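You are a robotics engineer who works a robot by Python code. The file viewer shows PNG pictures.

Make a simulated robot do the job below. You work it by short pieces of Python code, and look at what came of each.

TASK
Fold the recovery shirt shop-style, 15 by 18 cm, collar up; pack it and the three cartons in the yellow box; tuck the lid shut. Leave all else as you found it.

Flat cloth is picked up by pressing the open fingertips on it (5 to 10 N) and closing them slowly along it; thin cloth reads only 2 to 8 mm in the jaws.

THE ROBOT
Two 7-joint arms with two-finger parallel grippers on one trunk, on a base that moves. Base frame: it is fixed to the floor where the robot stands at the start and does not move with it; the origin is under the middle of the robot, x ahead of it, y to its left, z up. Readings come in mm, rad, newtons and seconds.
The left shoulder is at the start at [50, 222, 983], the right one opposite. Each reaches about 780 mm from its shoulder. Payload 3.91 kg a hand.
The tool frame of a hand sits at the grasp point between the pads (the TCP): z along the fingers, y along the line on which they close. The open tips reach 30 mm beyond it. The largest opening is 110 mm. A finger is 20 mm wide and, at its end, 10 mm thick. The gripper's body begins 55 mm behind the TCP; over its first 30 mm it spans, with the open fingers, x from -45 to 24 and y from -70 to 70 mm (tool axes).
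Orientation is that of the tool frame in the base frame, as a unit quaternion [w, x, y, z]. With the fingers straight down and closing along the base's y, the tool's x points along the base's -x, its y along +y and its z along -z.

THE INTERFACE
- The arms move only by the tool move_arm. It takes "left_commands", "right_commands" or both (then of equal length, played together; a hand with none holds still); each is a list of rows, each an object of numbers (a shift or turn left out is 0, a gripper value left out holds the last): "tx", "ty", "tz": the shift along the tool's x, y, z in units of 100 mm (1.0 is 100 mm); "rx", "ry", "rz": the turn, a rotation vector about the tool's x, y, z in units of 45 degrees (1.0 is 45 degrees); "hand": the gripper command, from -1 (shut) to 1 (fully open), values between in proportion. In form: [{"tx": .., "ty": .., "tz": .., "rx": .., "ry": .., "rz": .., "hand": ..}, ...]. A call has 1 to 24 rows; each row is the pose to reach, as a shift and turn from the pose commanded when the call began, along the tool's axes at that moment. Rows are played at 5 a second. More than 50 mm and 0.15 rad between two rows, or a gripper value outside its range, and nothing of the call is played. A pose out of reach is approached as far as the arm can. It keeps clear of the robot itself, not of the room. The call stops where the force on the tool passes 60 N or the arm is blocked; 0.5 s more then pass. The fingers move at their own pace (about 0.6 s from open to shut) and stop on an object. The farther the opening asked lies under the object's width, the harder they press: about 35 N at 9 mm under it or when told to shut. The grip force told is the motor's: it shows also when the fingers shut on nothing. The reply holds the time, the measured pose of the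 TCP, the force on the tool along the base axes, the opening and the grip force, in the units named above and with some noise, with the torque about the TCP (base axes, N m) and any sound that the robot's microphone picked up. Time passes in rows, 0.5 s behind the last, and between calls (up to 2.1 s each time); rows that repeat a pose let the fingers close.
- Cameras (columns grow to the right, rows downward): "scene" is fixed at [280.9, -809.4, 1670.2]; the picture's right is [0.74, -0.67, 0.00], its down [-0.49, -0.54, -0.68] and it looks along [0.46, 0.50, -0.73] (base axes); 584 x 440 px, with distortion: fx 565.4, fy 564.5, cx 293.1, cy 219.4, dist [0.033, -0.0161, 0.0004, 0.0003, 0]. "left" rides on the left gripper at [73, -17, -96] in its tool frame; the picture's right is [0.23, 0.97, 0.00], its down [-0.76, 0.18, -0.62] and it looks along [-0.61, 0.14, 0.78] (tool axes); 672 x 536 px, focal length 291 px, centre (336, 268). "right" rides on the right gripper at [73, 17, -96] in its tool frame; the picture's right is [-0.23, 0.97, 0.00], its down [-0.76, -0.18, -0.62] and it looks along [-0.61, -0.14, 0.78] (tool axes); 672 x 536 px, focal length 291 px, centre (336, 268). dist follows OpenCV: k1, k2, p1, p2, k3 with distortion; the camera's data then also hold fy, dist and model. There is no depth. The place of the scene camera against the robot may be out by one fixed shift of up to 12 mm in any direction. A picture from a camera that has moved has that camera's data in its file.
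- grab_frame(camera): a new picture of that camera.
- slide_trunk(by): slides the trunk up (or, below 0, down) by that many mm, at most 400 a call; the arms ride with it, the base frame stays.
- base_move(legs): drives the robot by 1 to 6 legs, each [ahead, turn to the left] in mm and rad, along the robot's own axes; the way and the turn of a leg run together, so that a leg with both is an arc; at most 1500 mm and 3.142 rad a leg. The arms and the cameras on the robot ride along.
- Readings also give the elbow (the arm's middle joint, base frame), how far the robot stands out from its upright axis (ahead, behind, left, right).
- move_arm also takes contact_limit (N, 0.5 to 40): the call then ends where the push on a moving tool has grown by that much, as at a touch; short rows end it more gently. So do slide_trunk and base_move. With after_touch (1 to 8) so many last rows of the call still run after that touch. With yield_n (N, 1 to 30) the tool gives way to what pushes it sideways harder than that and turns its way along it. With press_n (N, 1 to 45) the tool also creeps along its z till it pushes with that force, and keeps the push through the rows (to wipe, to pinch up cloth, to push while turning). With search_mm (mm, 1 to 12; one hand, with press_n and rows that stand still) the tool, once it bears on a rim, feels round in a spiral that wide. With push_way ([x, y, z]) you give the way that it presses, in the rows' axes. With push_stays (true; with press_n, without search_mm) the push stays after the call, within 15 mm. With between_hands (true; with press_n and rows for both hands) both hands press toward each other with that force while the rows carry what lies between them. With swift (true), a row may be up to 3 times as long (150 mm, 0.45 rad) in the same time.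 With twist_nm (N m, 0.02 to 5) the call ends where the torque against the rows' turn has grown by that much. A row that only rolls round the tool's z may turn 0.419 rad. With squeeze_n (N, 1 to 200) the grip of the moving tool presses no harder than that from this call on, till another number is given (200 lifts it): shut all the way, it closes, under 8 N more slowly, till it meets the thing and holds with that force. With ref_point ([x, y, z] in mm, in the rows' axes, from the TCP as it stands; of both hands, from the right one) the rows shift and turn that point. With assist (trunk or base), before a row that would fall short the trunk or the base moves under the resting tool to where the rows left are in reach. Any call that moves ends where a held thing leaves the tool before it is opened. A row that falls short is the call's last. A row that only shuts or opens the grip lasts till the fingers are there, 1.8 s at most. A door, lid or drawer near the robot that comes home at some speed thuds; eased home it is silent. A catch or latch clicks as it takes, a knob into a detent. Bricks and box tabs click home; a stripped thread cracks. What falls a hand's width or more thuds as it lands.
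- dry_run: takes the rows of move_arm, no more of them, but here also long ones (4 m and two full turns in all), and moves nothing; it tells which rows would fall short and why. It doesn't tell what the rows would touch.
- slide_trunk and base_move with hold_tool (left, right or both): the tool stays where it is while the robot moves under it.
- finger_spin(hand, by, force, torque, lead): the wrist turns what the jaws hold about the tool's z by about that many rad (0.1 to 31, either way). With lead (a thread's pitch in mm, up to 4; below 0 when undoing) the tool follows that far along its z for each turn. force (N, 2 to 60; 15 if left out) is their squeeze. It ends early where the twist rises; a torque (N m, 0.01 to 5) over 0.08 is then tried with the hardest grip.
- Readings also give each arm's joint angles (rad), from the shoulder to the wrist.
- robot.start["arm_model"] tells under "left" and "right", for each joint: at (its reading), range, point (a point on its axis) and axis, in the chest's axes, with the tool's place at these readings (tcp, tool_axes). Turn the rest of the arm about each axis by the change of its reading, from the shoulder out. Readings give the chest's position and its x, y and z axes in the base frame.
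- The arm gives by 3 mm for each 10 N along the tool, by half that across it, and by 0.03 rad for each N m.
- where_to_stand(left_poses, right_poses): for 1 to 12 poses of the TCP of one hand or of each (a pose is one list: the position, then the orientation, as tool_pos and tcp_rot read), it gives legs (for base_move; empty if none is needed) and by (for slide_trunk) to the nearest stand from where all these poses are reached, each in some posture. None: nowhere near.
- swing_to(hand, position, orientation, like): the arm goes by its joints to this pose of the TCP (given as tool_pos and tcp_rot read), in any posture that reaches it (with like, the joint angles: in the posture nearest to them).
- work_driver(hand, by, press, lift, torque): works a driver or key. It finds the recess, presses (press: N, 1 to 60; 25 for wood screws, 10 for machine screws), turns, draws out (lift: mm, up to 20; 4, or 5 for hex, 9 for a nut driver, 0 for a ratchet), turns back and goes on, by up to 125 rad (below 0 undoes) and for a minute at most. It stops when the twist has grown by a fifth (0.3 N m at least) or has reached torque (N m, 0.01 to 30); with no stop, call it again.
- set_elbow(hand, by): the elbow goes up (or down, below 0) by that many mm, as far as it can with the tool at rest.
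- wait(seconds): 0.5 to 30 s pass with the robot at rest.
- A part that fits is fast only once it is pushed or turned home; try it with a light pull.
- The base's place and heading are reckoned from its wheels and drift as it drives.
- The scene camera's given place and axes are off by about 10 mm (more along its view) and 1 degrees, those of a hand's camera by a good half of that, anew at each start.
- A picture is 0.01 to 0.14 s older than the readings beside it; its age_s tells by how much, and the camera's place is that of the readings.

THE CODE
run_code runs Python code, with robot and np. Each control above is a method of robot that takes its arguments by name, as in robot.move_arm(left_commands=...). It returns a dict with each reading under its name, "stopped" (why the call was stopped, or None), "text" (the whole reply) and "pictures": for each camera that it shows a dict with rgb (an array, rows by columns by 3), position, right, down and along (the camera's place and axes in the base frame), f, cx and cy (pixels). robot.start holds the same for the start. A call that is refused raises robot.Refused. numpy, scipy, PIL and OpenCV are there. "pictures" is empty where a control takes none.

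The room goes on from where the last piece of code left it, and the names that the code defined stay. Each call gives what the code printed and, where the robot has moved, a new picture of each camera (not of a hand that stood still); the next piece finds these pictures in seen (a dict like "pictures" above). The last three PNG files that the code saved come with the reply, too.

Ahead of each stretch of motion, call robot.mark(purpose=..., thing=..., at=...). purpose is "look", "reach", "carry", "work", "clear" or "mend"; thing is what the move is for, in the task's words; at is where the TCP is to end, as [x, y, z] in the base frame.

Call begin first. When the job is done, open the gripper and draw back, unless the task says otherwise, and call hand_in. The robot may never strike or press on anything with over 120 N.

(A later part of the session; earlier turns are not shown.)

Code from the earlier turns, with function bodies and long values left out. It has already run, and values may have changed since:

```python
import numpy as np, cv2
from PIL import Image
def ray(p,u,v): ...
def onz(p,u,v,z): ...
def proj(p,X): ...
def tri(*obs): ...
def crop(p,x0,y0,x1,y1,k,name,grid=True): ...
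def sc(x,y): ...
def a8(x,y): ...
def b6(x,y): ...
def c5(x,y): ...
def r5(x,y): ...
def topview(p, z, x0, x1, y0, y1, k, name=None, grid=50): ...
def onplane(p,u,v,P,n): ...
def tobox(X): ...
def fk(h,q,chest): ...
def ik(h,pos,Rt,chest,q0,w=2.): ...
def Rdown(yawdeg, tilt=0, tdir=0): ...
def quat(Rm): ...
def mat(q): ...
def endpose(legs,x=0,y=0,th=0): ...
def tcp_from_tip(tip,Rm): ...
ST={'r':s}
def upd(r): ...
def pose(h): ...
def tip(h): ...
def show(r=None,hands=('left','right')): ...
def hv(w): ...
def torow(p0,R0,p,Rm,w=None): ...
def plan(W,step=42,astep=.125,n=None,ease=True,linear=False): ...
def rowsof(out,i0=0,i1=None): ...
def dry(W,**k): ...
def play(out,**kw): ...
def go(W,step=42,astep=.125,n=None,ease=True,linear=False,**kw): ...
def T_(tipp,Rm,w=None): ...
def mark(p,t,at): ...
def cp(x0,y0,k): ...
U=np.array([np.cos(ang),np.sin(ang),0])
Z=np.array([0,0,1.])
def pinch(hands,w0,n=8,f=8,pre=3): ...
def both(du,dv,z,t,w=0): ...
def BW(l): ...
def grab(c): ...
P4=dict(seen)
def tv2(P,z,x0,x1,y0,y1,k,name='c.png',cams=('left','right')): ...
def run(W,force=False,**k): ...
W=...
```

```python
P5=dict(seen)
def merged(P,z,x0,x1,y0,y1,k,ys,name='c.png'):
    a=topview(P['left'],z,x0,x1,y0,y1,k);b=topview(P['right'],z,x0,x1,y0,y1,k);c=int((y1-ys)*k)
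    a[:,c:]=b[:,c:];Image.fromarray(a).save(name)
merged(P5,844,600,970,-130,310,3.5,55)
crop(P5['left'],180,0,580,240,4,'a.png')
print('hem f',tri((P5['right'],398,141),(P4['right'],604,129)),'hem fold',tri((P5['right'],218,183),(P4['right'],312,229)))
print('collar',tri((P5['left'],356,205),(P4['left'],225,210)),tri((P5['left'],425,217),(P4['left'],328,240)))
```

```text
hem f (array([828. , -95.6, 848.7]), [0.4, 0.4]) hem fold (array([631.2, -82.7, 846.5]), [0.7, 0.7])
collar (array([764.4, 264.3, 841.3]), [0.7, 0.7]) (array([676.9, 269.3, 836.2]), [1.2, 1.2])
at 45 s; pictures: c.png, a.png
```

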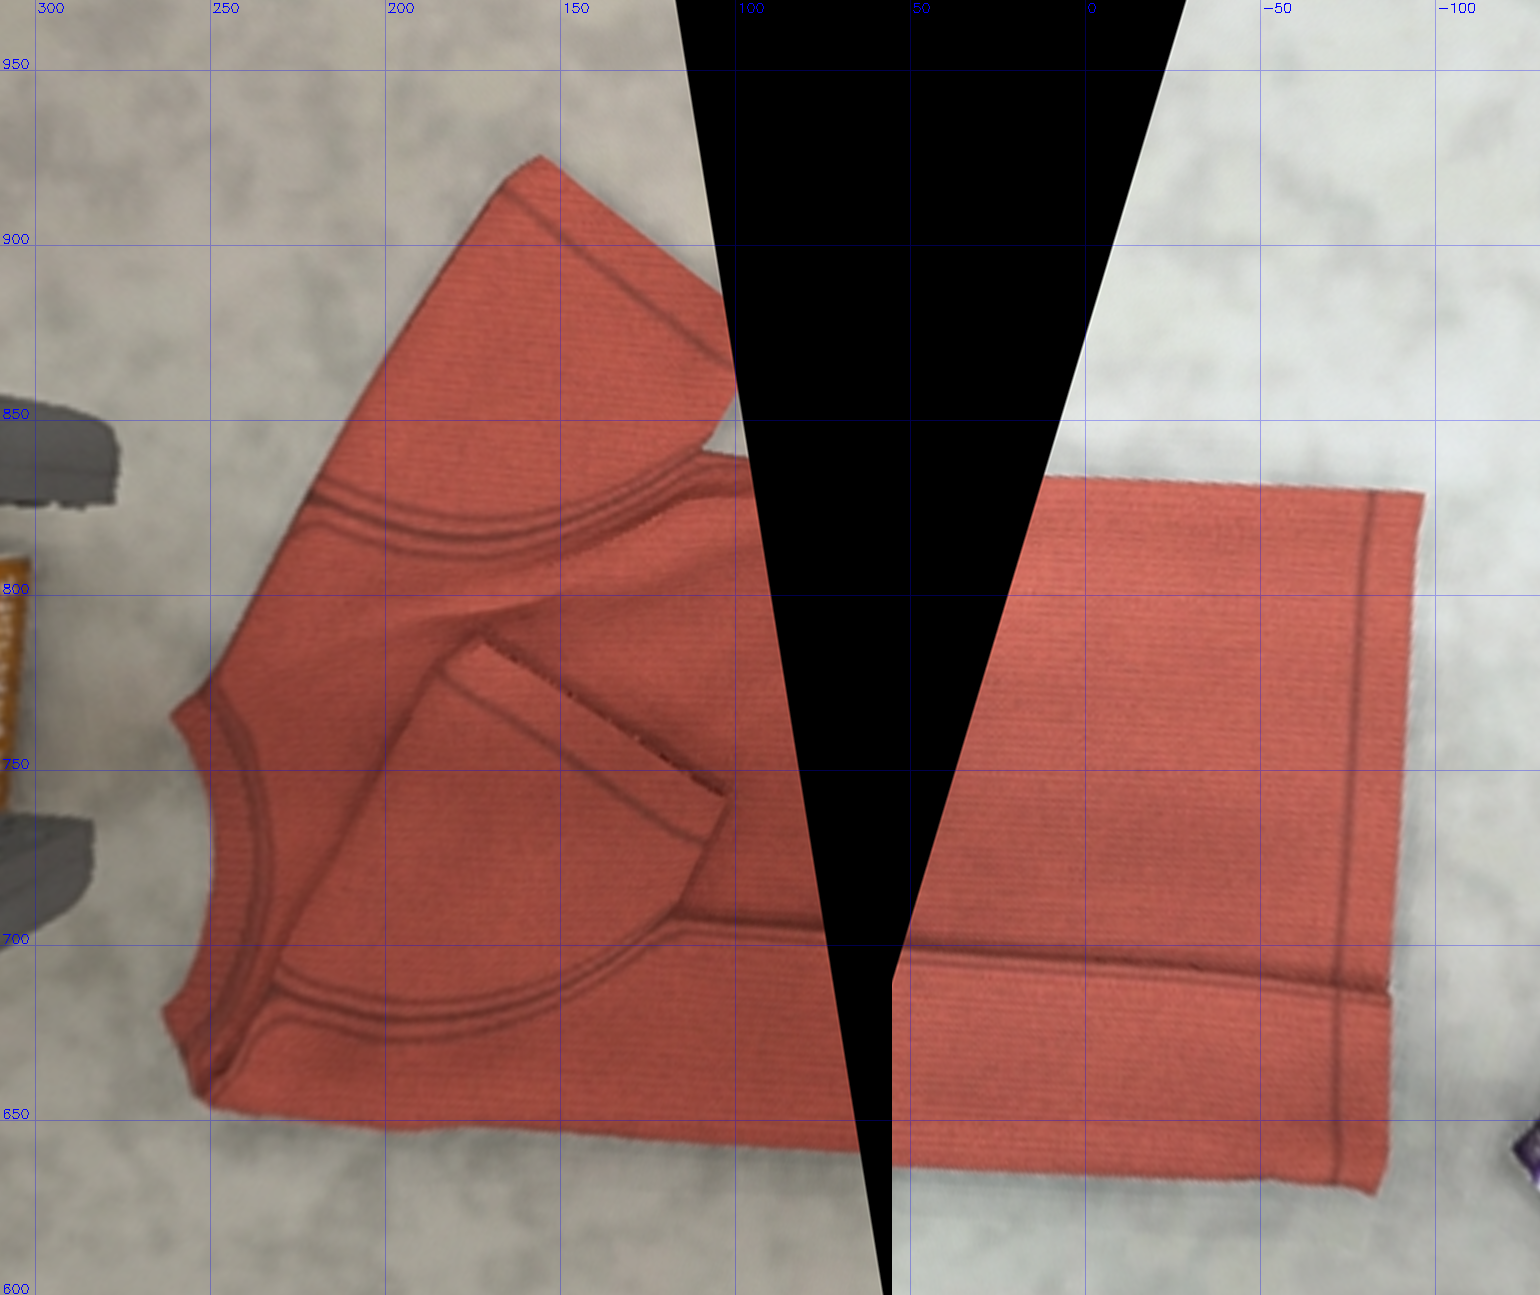

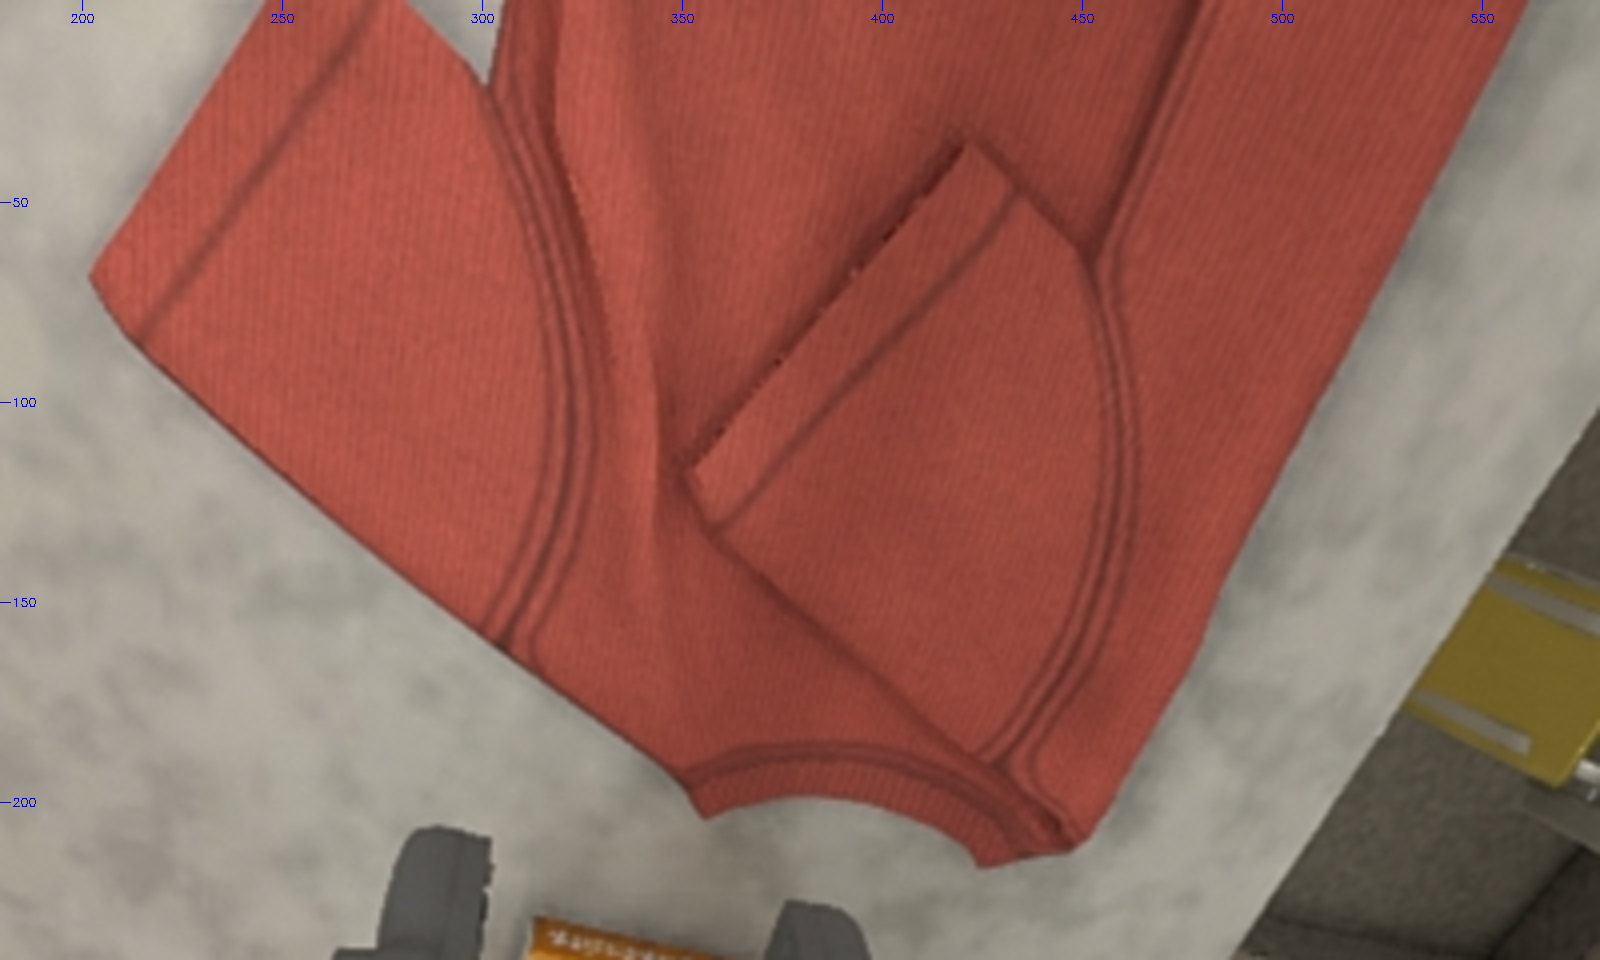

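```python
RL2,RR2=Rdown(86.1),Rdown(-93.9)
pl=np.array([898,150,0.]);pr=np.array([812,-79,0.])
mark('reach','recovery shirt',pl+Z*873)
W={'left':[T_(pl+Z*900-U*8,RL2,32),T_(pl+Z*851,RL2,32)],'right':[T_(pr+Z*900-U*4,RR2,28),T_(pr+Z*851,RR2,28)]}
run(W,step=36)
P6=dict(seen)
```

```text
rows 8 every row is in reach
t 46.7 stopped None base [340.6, 100.9, -0.012] chest z 1178.2
left tcp [899.6, 151.0, 881.5] tip [899.6 151.  851.5] z [-0.  0. -1.] F [0.3, -0.5, 0.7] open 32.4 grip 0.1 elbow [692.1, 332.3, 1161.3] q [1.539, 0.093, -1.969, 0.899, -1.339, 1.243, -0.845]
right tcp [810.9, -78.3, 877.5] tip [811.  -78.2 847.5] z [ 0.  0. -1.] F [-0.5, 0.2, -0.3] open 28.8 grip 0.2 elbow [640.2, -280.4, 1188.9] q [1.646, 0.618, -2.046, 1.609, -1.524, 1.133, -0.555]
>> left joints allow a turn about the tool's z of: [2.094, -4.014]
>> right joints allow a turn about the tool's z of: [3.491, -2.443]
at 47 s; pictures: scene, right, left
```

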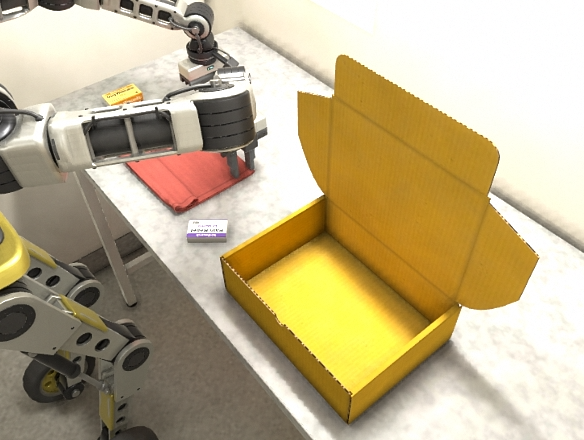

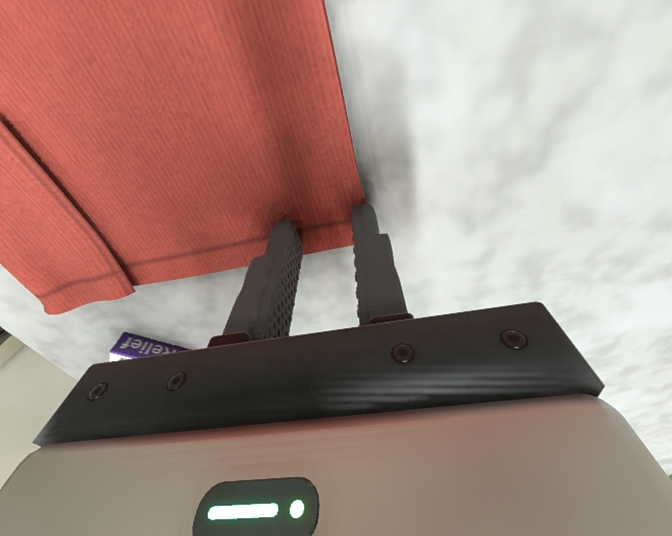

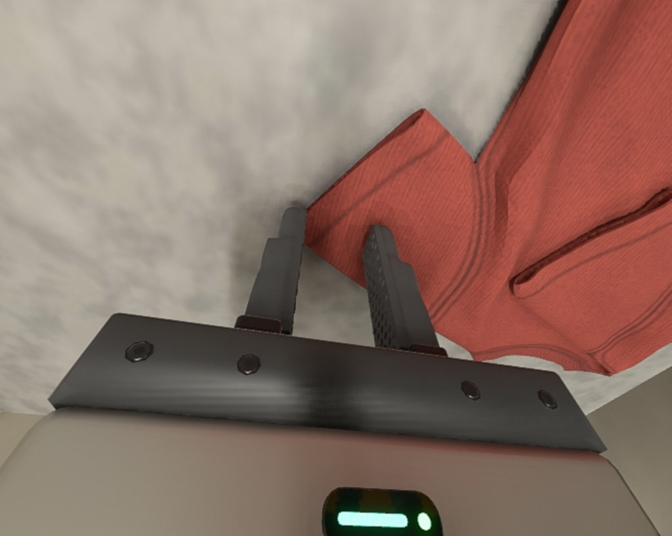

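```python
def pinch2(spec,f=8,pre=3,n=6):
    """spec: hand:(w0, pre-shift world, shift during closing world)"""
    a={}
    for h,(w0,s0,s1) in spec.items():
        p0,R0=pose(h);s0=np.array(s0,float);s1=np.array(s1,float)
        rows=[torow(p0,R0,p0+s0,R0,w0)]*pre
        for i in range(1,n+1):
            rows.append(torow(p0,R0,p0+s0+s1*i/n*(w0-3.5)/w0,R0,w0*(1-i/n)))
        rows+=[rows[-1]]*2
        a[h+'_commands']=rows;ST[h+'_w']=0
    return upd(robot.move_arm(**a,press_n=f))
mark('work','recovery shirt',pl+Z*872-U*16)
pinch2({'left':(32,-U*4-Z*6,-U*16),'right':(28,-Z*2,-U*14)},pre=4);show()
```

```text
t 49.3 stopped None base [340.6, 101.0, -0.012] chest z 1178.2
left tcp [883.5, 151.3, 872.6] tip [883.6 151.4 842.6] z [ 0.  0. -1.] F [0.2, 1.0, 9.2] open 2.3 grip 33.8 elbow [695.2, 344.1, 1159.8] q [1.543, 0.133, -1.984, 1.016, -1.37, 1.204, -0.771]
right tcp [799.9, -76.2, 873.4] tip [800.2 -76.  843.4] z [ 0.01  0.01 -1.  ] F [1.0, -0.4, 7.2] open 2.6 grip 35.5 elbow [639.8, -282.9, 1184.6] q [1.639, 0.634, -2.053, 1.653, -1.552, 1.119, -0.517]
>> left joints allow a turn about the tool's z of: [2.094, -3.84]
>> right joints allow a turn about the tool's z of: [3.491, -2.443]
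at 49 s; pictures: scene, right, left
```

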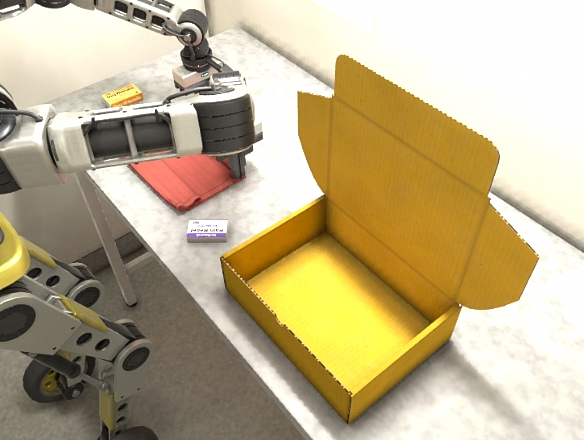

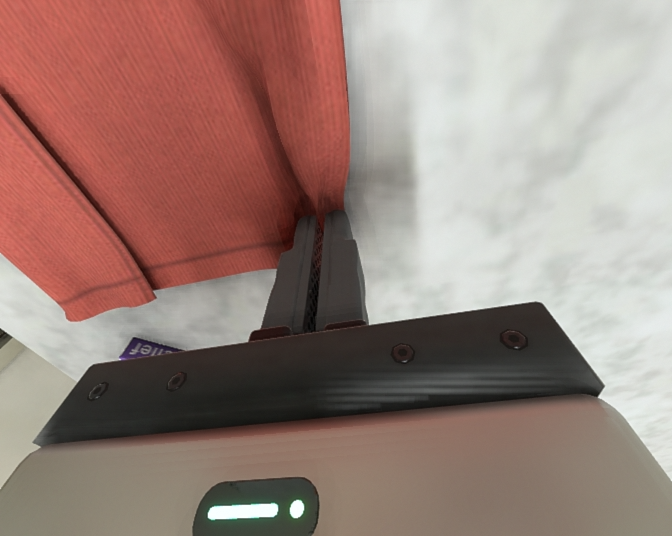

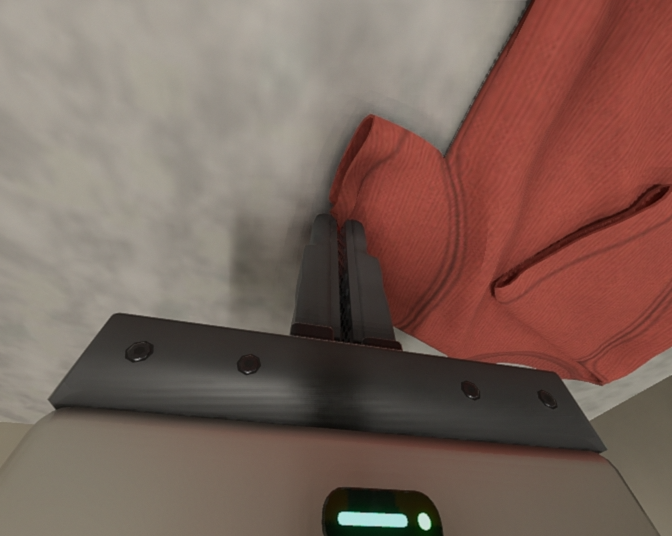

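```python
P7=dict(seen)
print(onz(P6['right'],47,313,846),onz(P7['right'],68,320,846),onz(P6['left'],610,375,846),onz(P7['left'],603,385,846))
def LW(l): return [T_(p,Rdown(86.1,t,-3.9),w) for p,t,w in l]
def RW(l): return [T_(p,Rdown(-93.9,t,-3.9),w) for p,t,w in l]
W={'left':LW([([877,152,865],0,0),([845,155,905],6,0),([795,158,925],14,0)]),
   'right':RW([([799,-77,853],0,0),([793,-77,864],8,0),([781,-77,871],18,0)])}
mark('work','recovery shirt',[705,162,885])
run(W,step=16)
```

```text
[ 257.42638896 -195.75069582  846.        ] [622.13197496 -88.75354945 846.        ] [221.23163436 527.24627356 846.        ] [656.4440748  251.67346354 846.        ]
rows 10 every row is in reach
t 51.8 stopped None base [340.7, 101.0, -0.012] chest z 1177.8
left tcp [787.6, 157.7, 948.4] tip [794.7 157.1 919.3] z [ 0.24 -0.02 -0.97] F [-0.3, 0.3, -0.3] open 2.2 grip 33.0 elbow [674.5, 419.4, 1244.3] q [1.84, 0.393, -2.033, 1.847, -1.672, 1.114, -0.154]
right tcp [769.4, -75.3, 894.9] tip [778.4 -76.1 866.3] z [ 0.3  -0.03 -0.95] F [-0.7, 0.5, -0.4] open 2.4 grip 35.2 elbow [617.0, -310.5, 1199.0] q [1.719, 0.75, -2.117, 2.037, -2.019, 1.084, -0.08]
>> left joints allow a turn about the tool's z of: [2.793, -3.142]
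>> right joints allow a turn about the tool's z of: [3.316, -3.142]
at 52 s; pictures: scene, right, left
```

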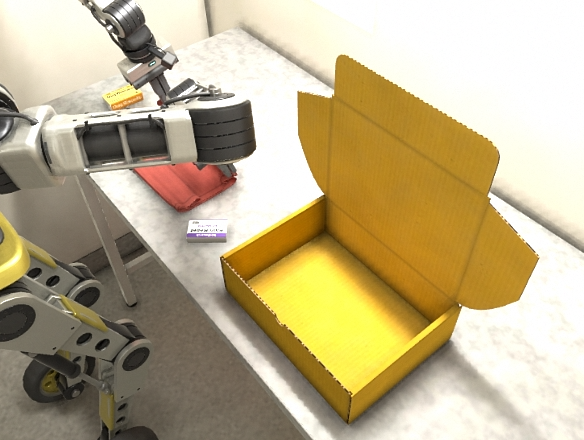

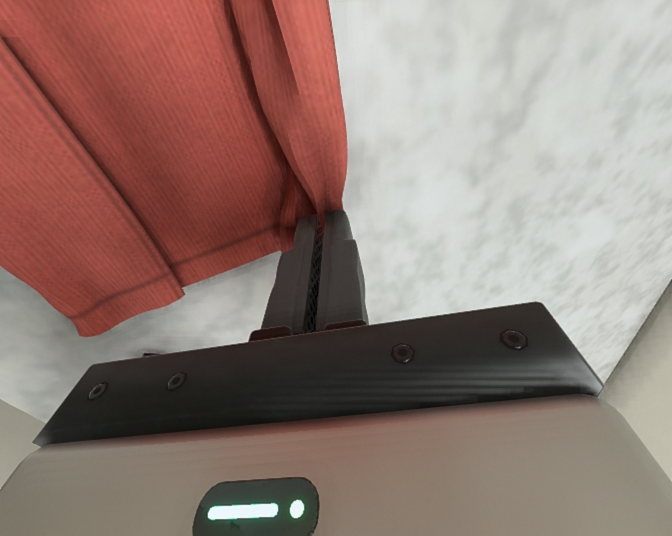

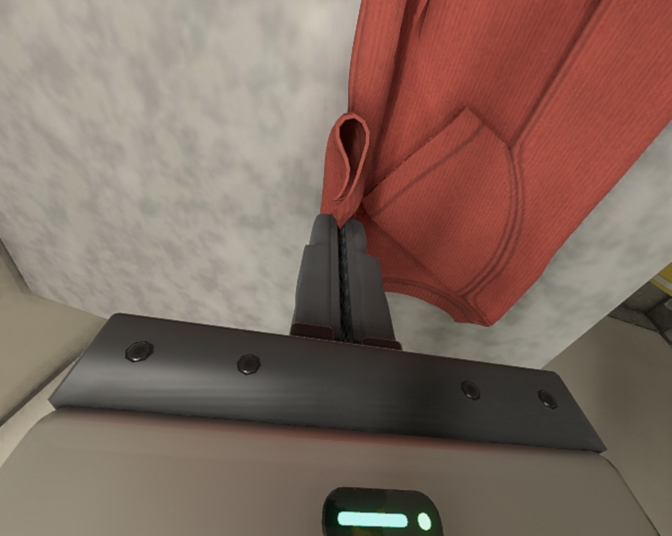

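```python
P8=dict(seen)
merged(P8,846,600,900,-130,310,3.5,55)
crop(P8['scene'],120,130,270,230,9,'a.png')
crop(P8['right'],40,0,400,350,4,'b.png')
```

```text
at 52 s; pictures: c.png, a.png, b.png
```

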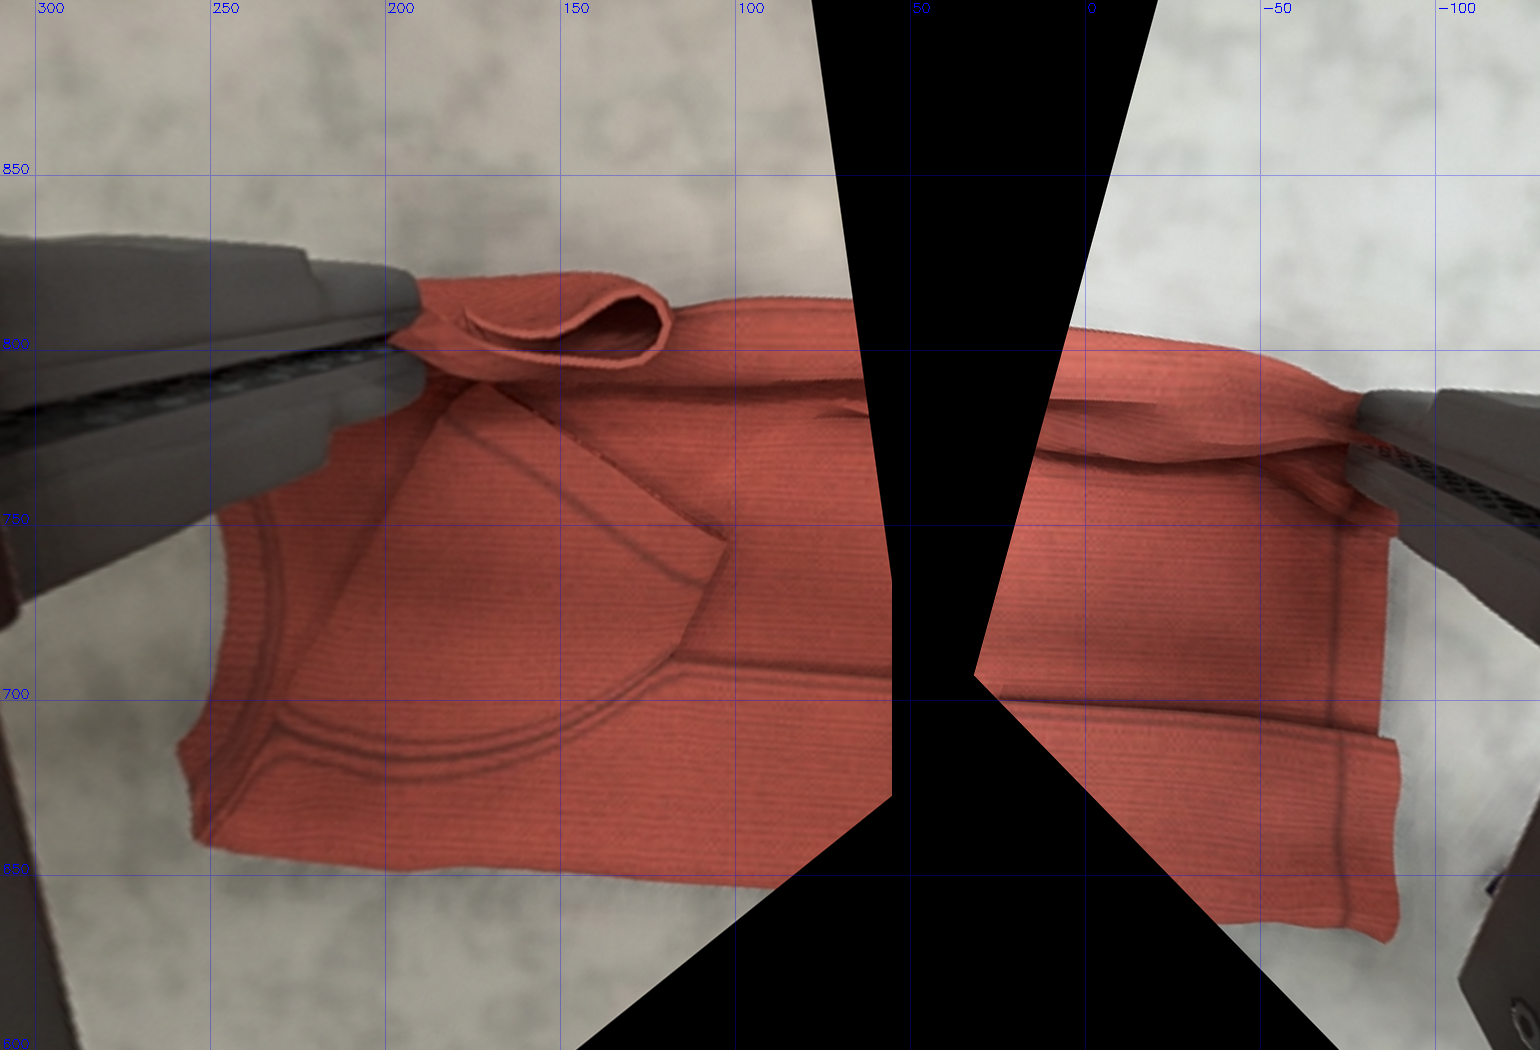

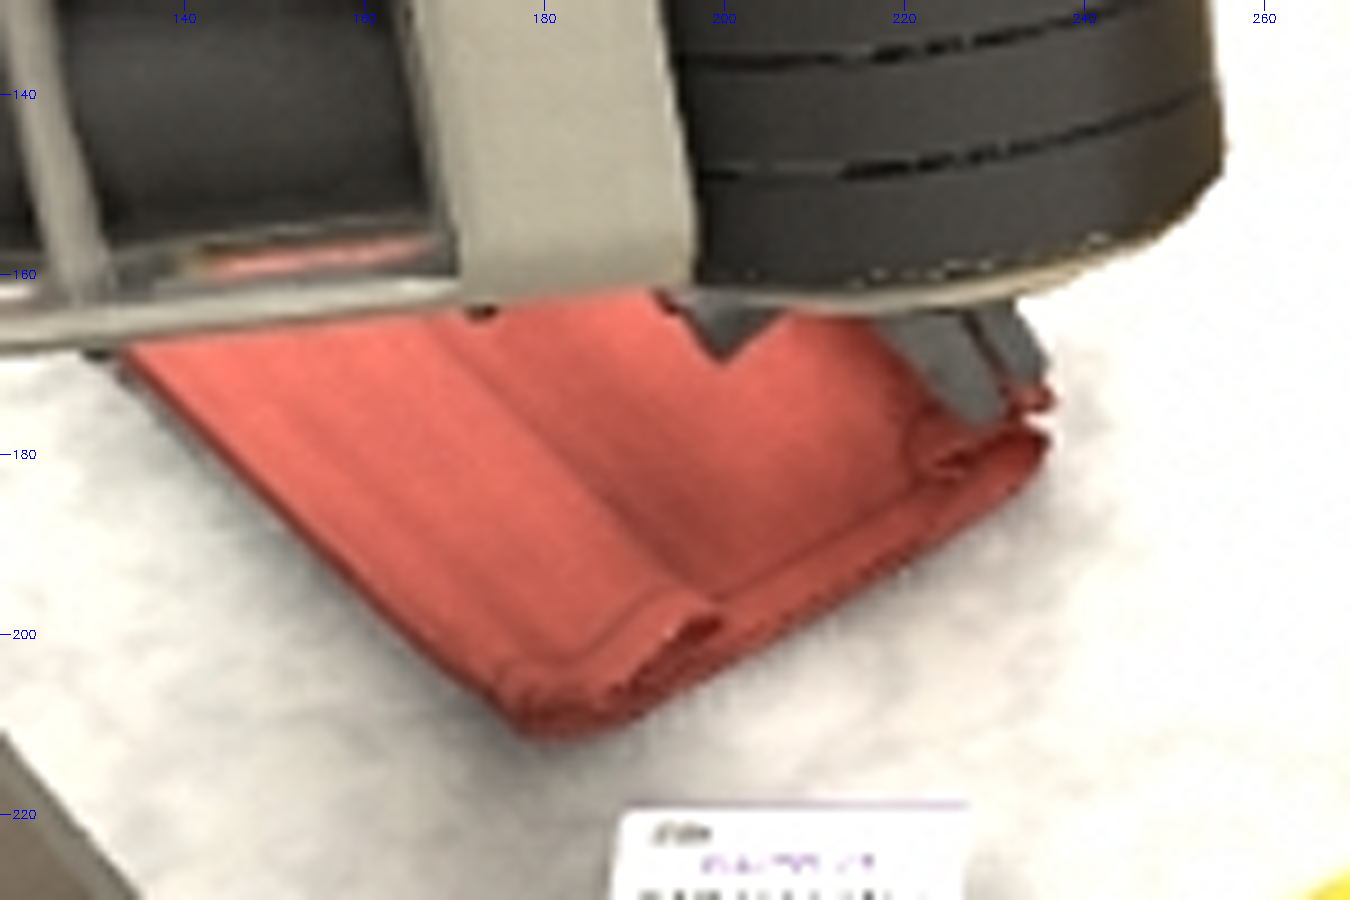

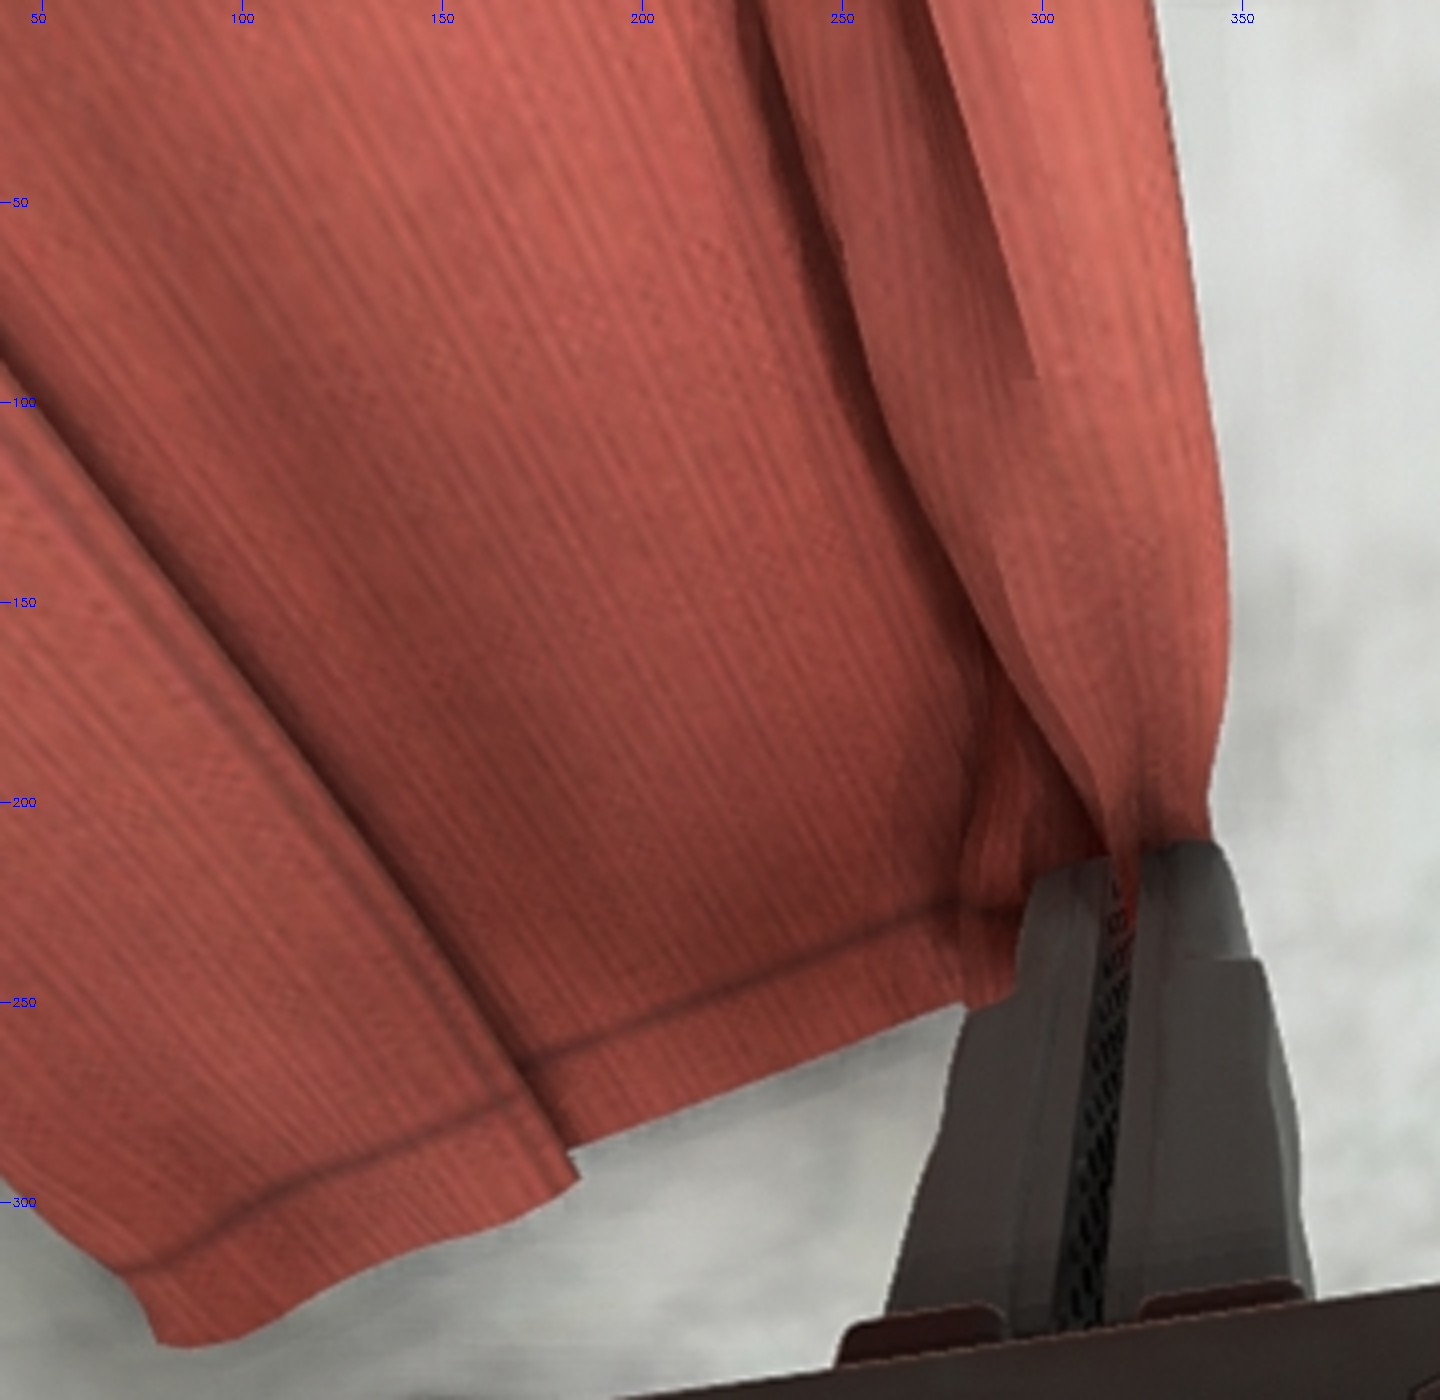

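```python
W={'left':LW([([760,160,908],21,0),([730,162,878],28,0)]),
   'right':RW([([769,-77,869],26,0),([759,-76,864],33,0)])}
run(W,step=14)
```

```text
rows 8 every row is in reach
t 53.9 stopped None base [340.6, 100.9, -0.012] chest z 1177.9
left tcp [716.4, 164.6, 904.3] tip [730.5 163.6 877.8] z [ 0.47 -0.03 -0.88] F [0.8, 0.2, -0.3] open 2.2 grip 32.8 elbow [678.8, 408.1, 1228.5] q [1.784, 0.353, -2.187, 2.217, -2.26, 1.19, 0.461]
right tcp [744.5, -77.6, 887.5] tip [760.9 -78.6 862.4] z [ 0.55 -0.03 -0.84] F [-0.1, 0.5, -0.6] open 2.4 grip 34.6 elbow [606.6, -327.2, 1180.7] q [1.641, 0.803, -2.192, 2.264, -2.553, 1.19, 0.283]
>> left joints allow a turn about the tool's z of: [3.84, -3.491]
>> right joints allow a turn about the tool's z of: [3.491, -3.491]
at 54 s; pictures: scene, right, left
```

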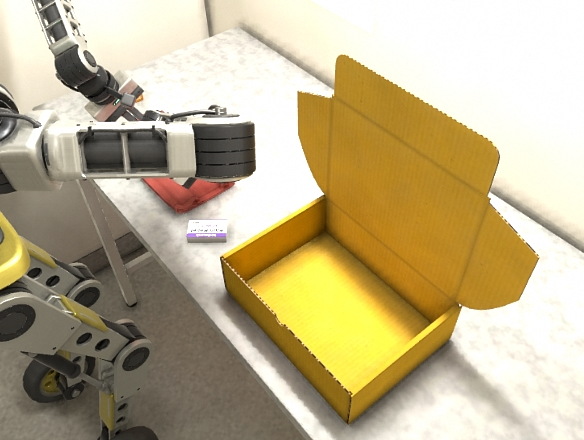

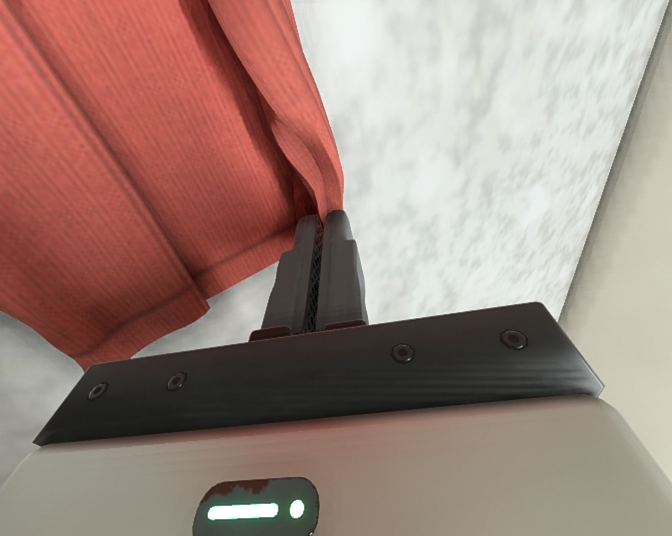

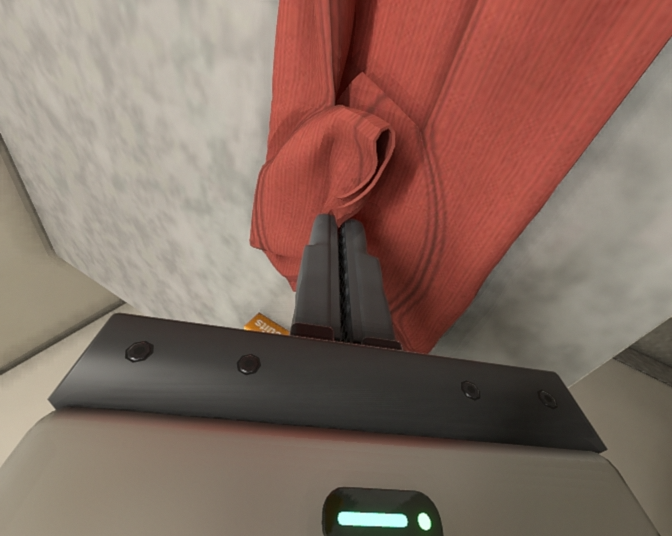

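```python
P9=dict(seen)
merged(P9,848,600,900,-130,310,3.5,55)
crop(P9['scene'],120,130,270,230,9,'a.png')
```

```text
at 54 s; pictures: c.png, a.png
```

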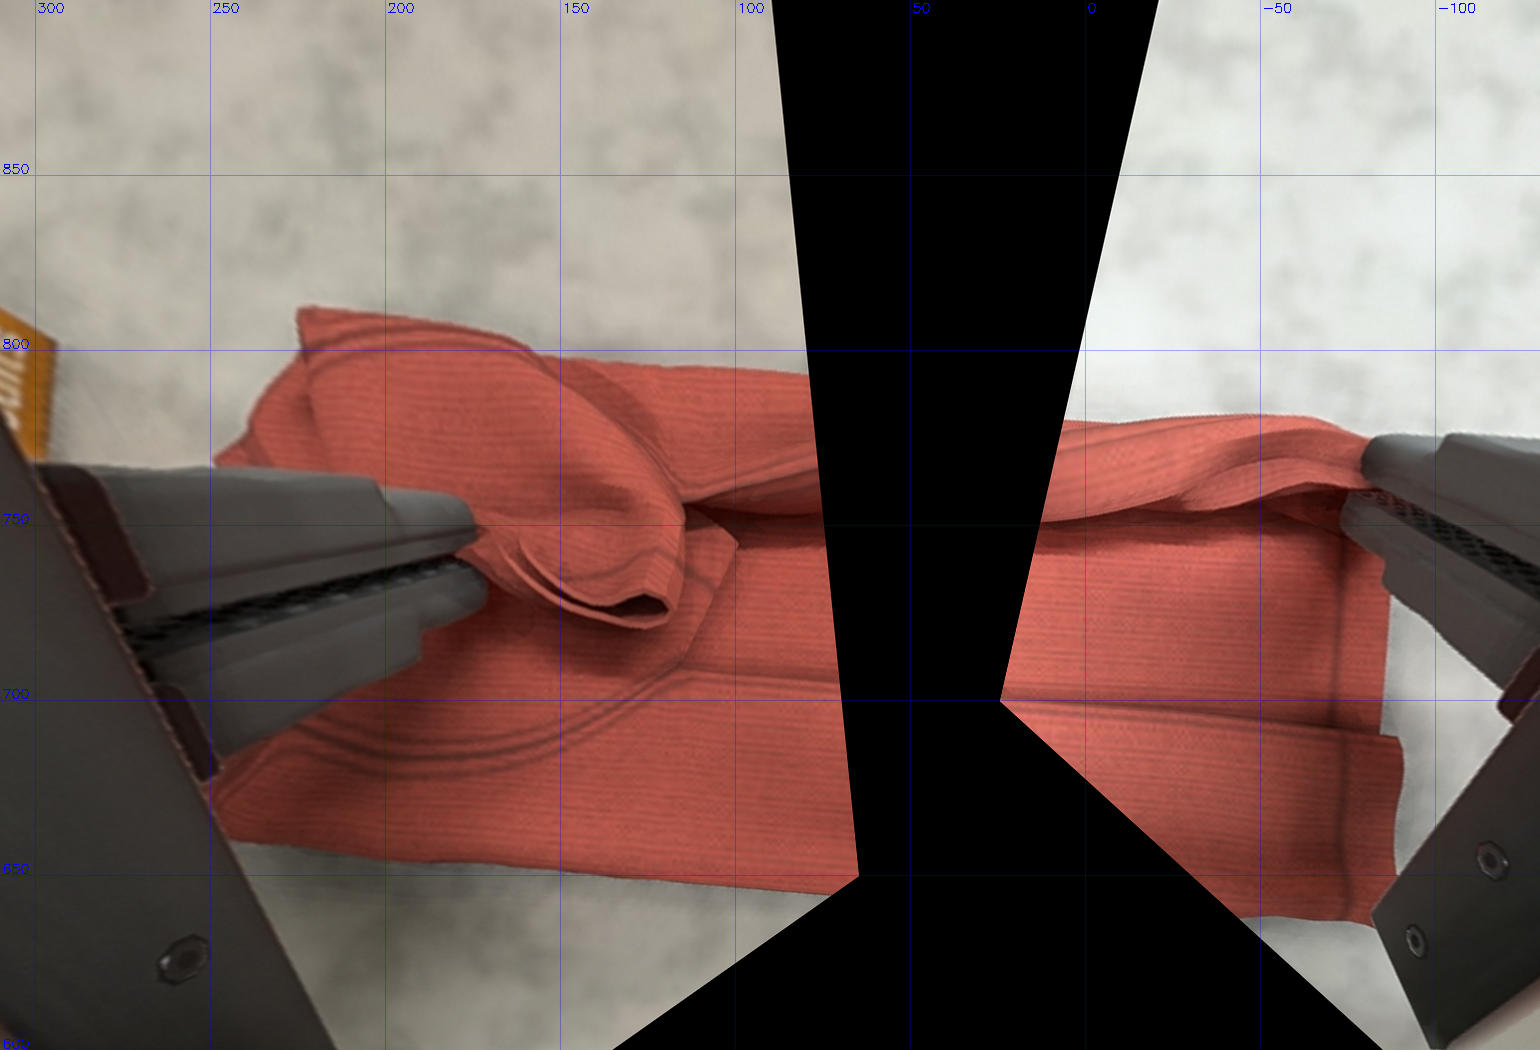

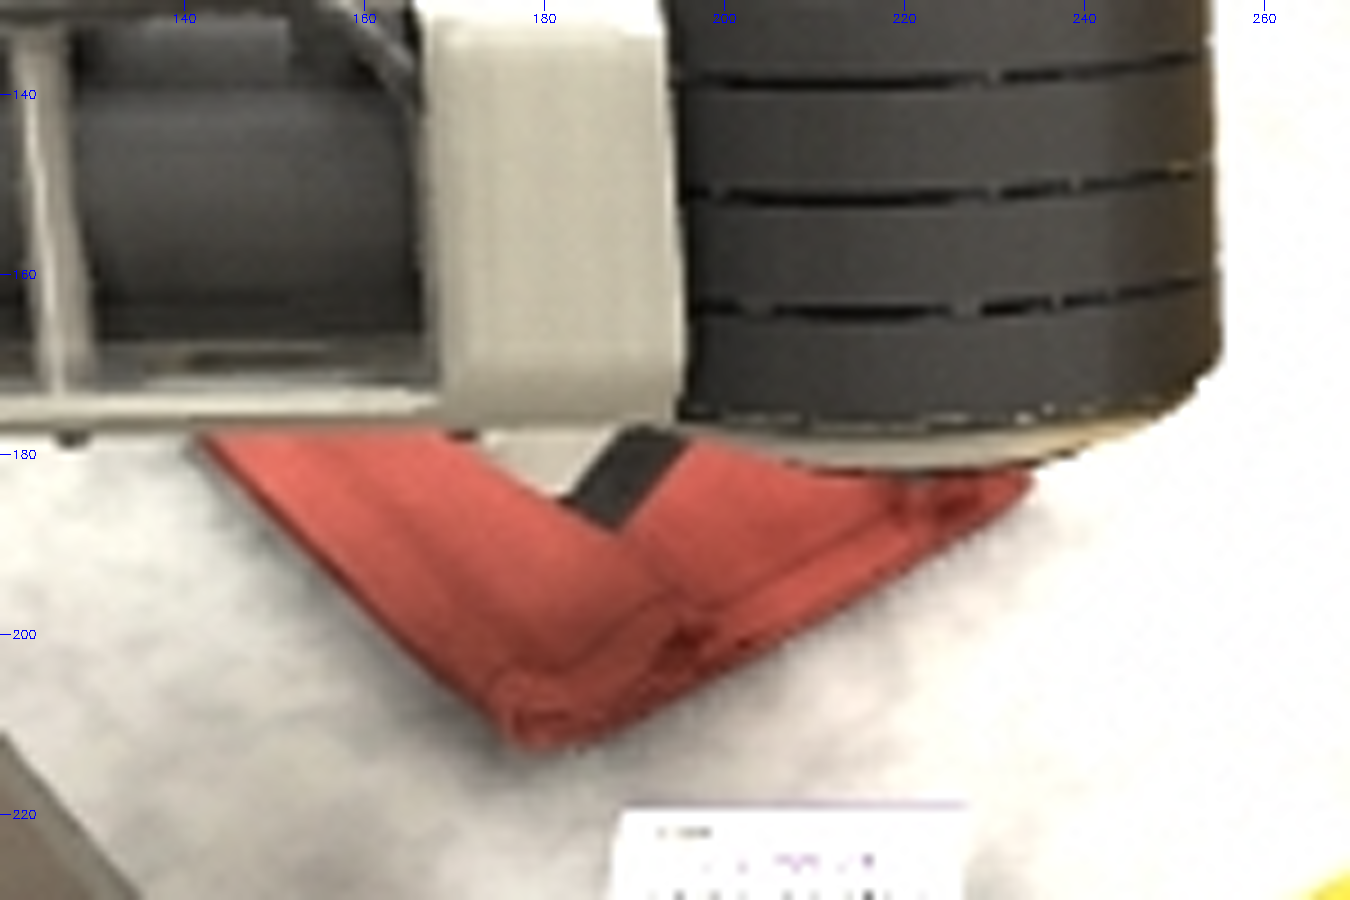

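```python
W={'left':LW([([716,165,866],28,0)]),'right':RW([([754,-78,859],33,0)])}
run(W,step=8)
mark('clear','recovery shirt',[760,190,1040])
W={'left':LW([([714,165,868],28,18)]),'right':RW([([752,-78,861],33,18)])}
go(W,n=1,ease=False)
W={'left':LW([([700,166,888],24,24),([715,175,950],8,36),([745,190,1000],0,40)]),'right':RW([([738,-77,882],30,24),([735,-70,950],10,36),([745,-60,1000],0,40)])}
run(W,step=36)
```

```text
rows 4 every row is in reach
t 55.2 stopped None base [340.6, 101.0, -0.012] chest z 1177.9
left tcp [702.0, 167.9, 891.2] tip [716.1 166.9 864.7] z [ 0.47 -0.03 -0.88] F [0.0, 0.3, 0.1] open 2.2 grip 33.2 elbow [677.9, 408.8, 1214.5] q [1.742, 0.342, -2.208, 2.246, -2.32, 1.222, 0.517]
right tcp [736.1, -76.6, 885.1] tip [752.3 -77.8 859.9] z [ 0.54 -0.04 -0.84] F [-0.2, 0.0, 0.7] open 2.4 grip 35.3 elbow [607.7, -320.3, 1178.9] q [1.63, 0.796, -2.194, 2.276, -2.557, 1.211, 0.295]
>> left joints allow a turn about the tool's z of: [3.84, -3.316]
>> right joints allow a turn about the tool's z of: [3.491, -3.491]
rows 7 every row is in reach
t 57.7 stopped None base [340.6, 100.9, -0.012] chest z 1177.0
left tcp [746.2, 191.4, 1031.9] tip [ 746.   191.3 1001.9] z [-0.01 -0.   -1.  ] F [-0.8, -0.1, -0.4] open 38.9 grip 0.1 elbow [647.2, 455.9, 1282.9] q [1.991, 0.525, -1.918, 1.881, -1.251, 1.347, -0.372]
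right tcp [743.2, -60.6, 1031.0] tip [ 743.3  -60.6 1001. ] z [ 0.  0. -1.] F [1.1, 0.4, -0.2] open 40.4 grip 0.1 elbow [603.8, -308.2, 1259.4] q [1.976, 0.747, -1.908, 1.965, -1.323, 1.41, -0.365]
>> left joints allow a turn about the tool's z of: [2.618, -3.665]
>> right joints allow a turn about the tool's z of: [3.491, -2.618]
at 58 s; pictures: scene, right, left
```

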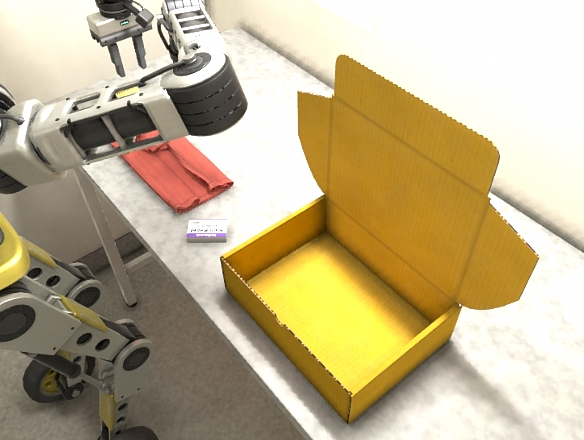

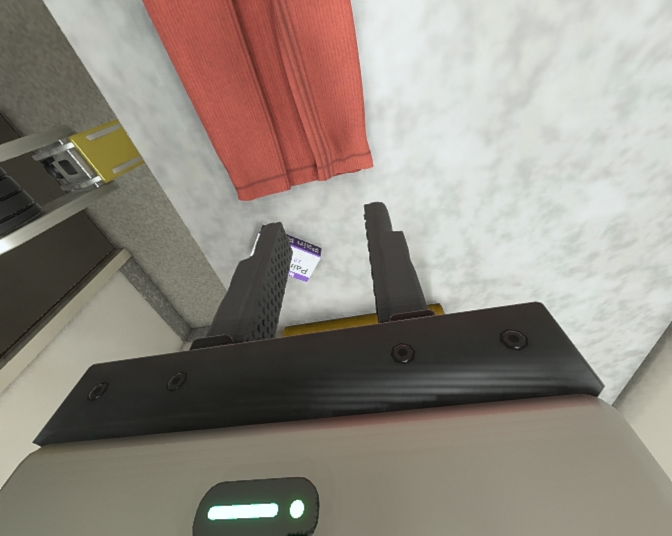

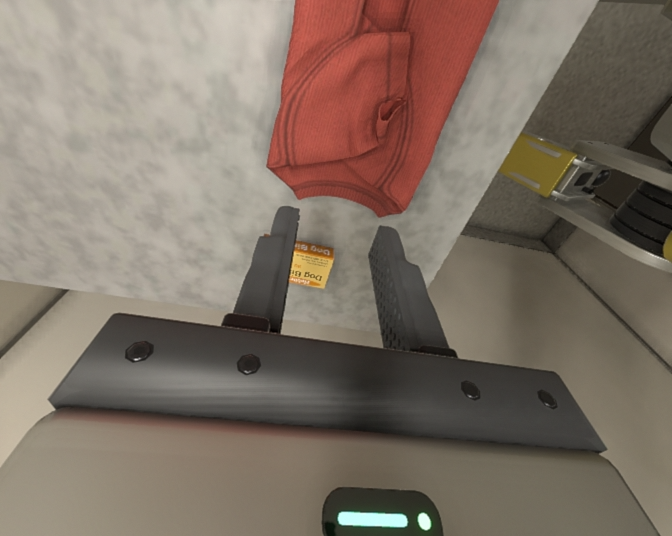

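```python
P10=dict(seen)
merged(P10,847,600,850,-130,310,3.8,60)
crop(P10['scene'],100,120,270,230,9,'a.png')
crop(P10['left'],240,0,520,240,5,'b.png')
```

```text
at 58 s; pictures: c.png, a.png, b.png
```

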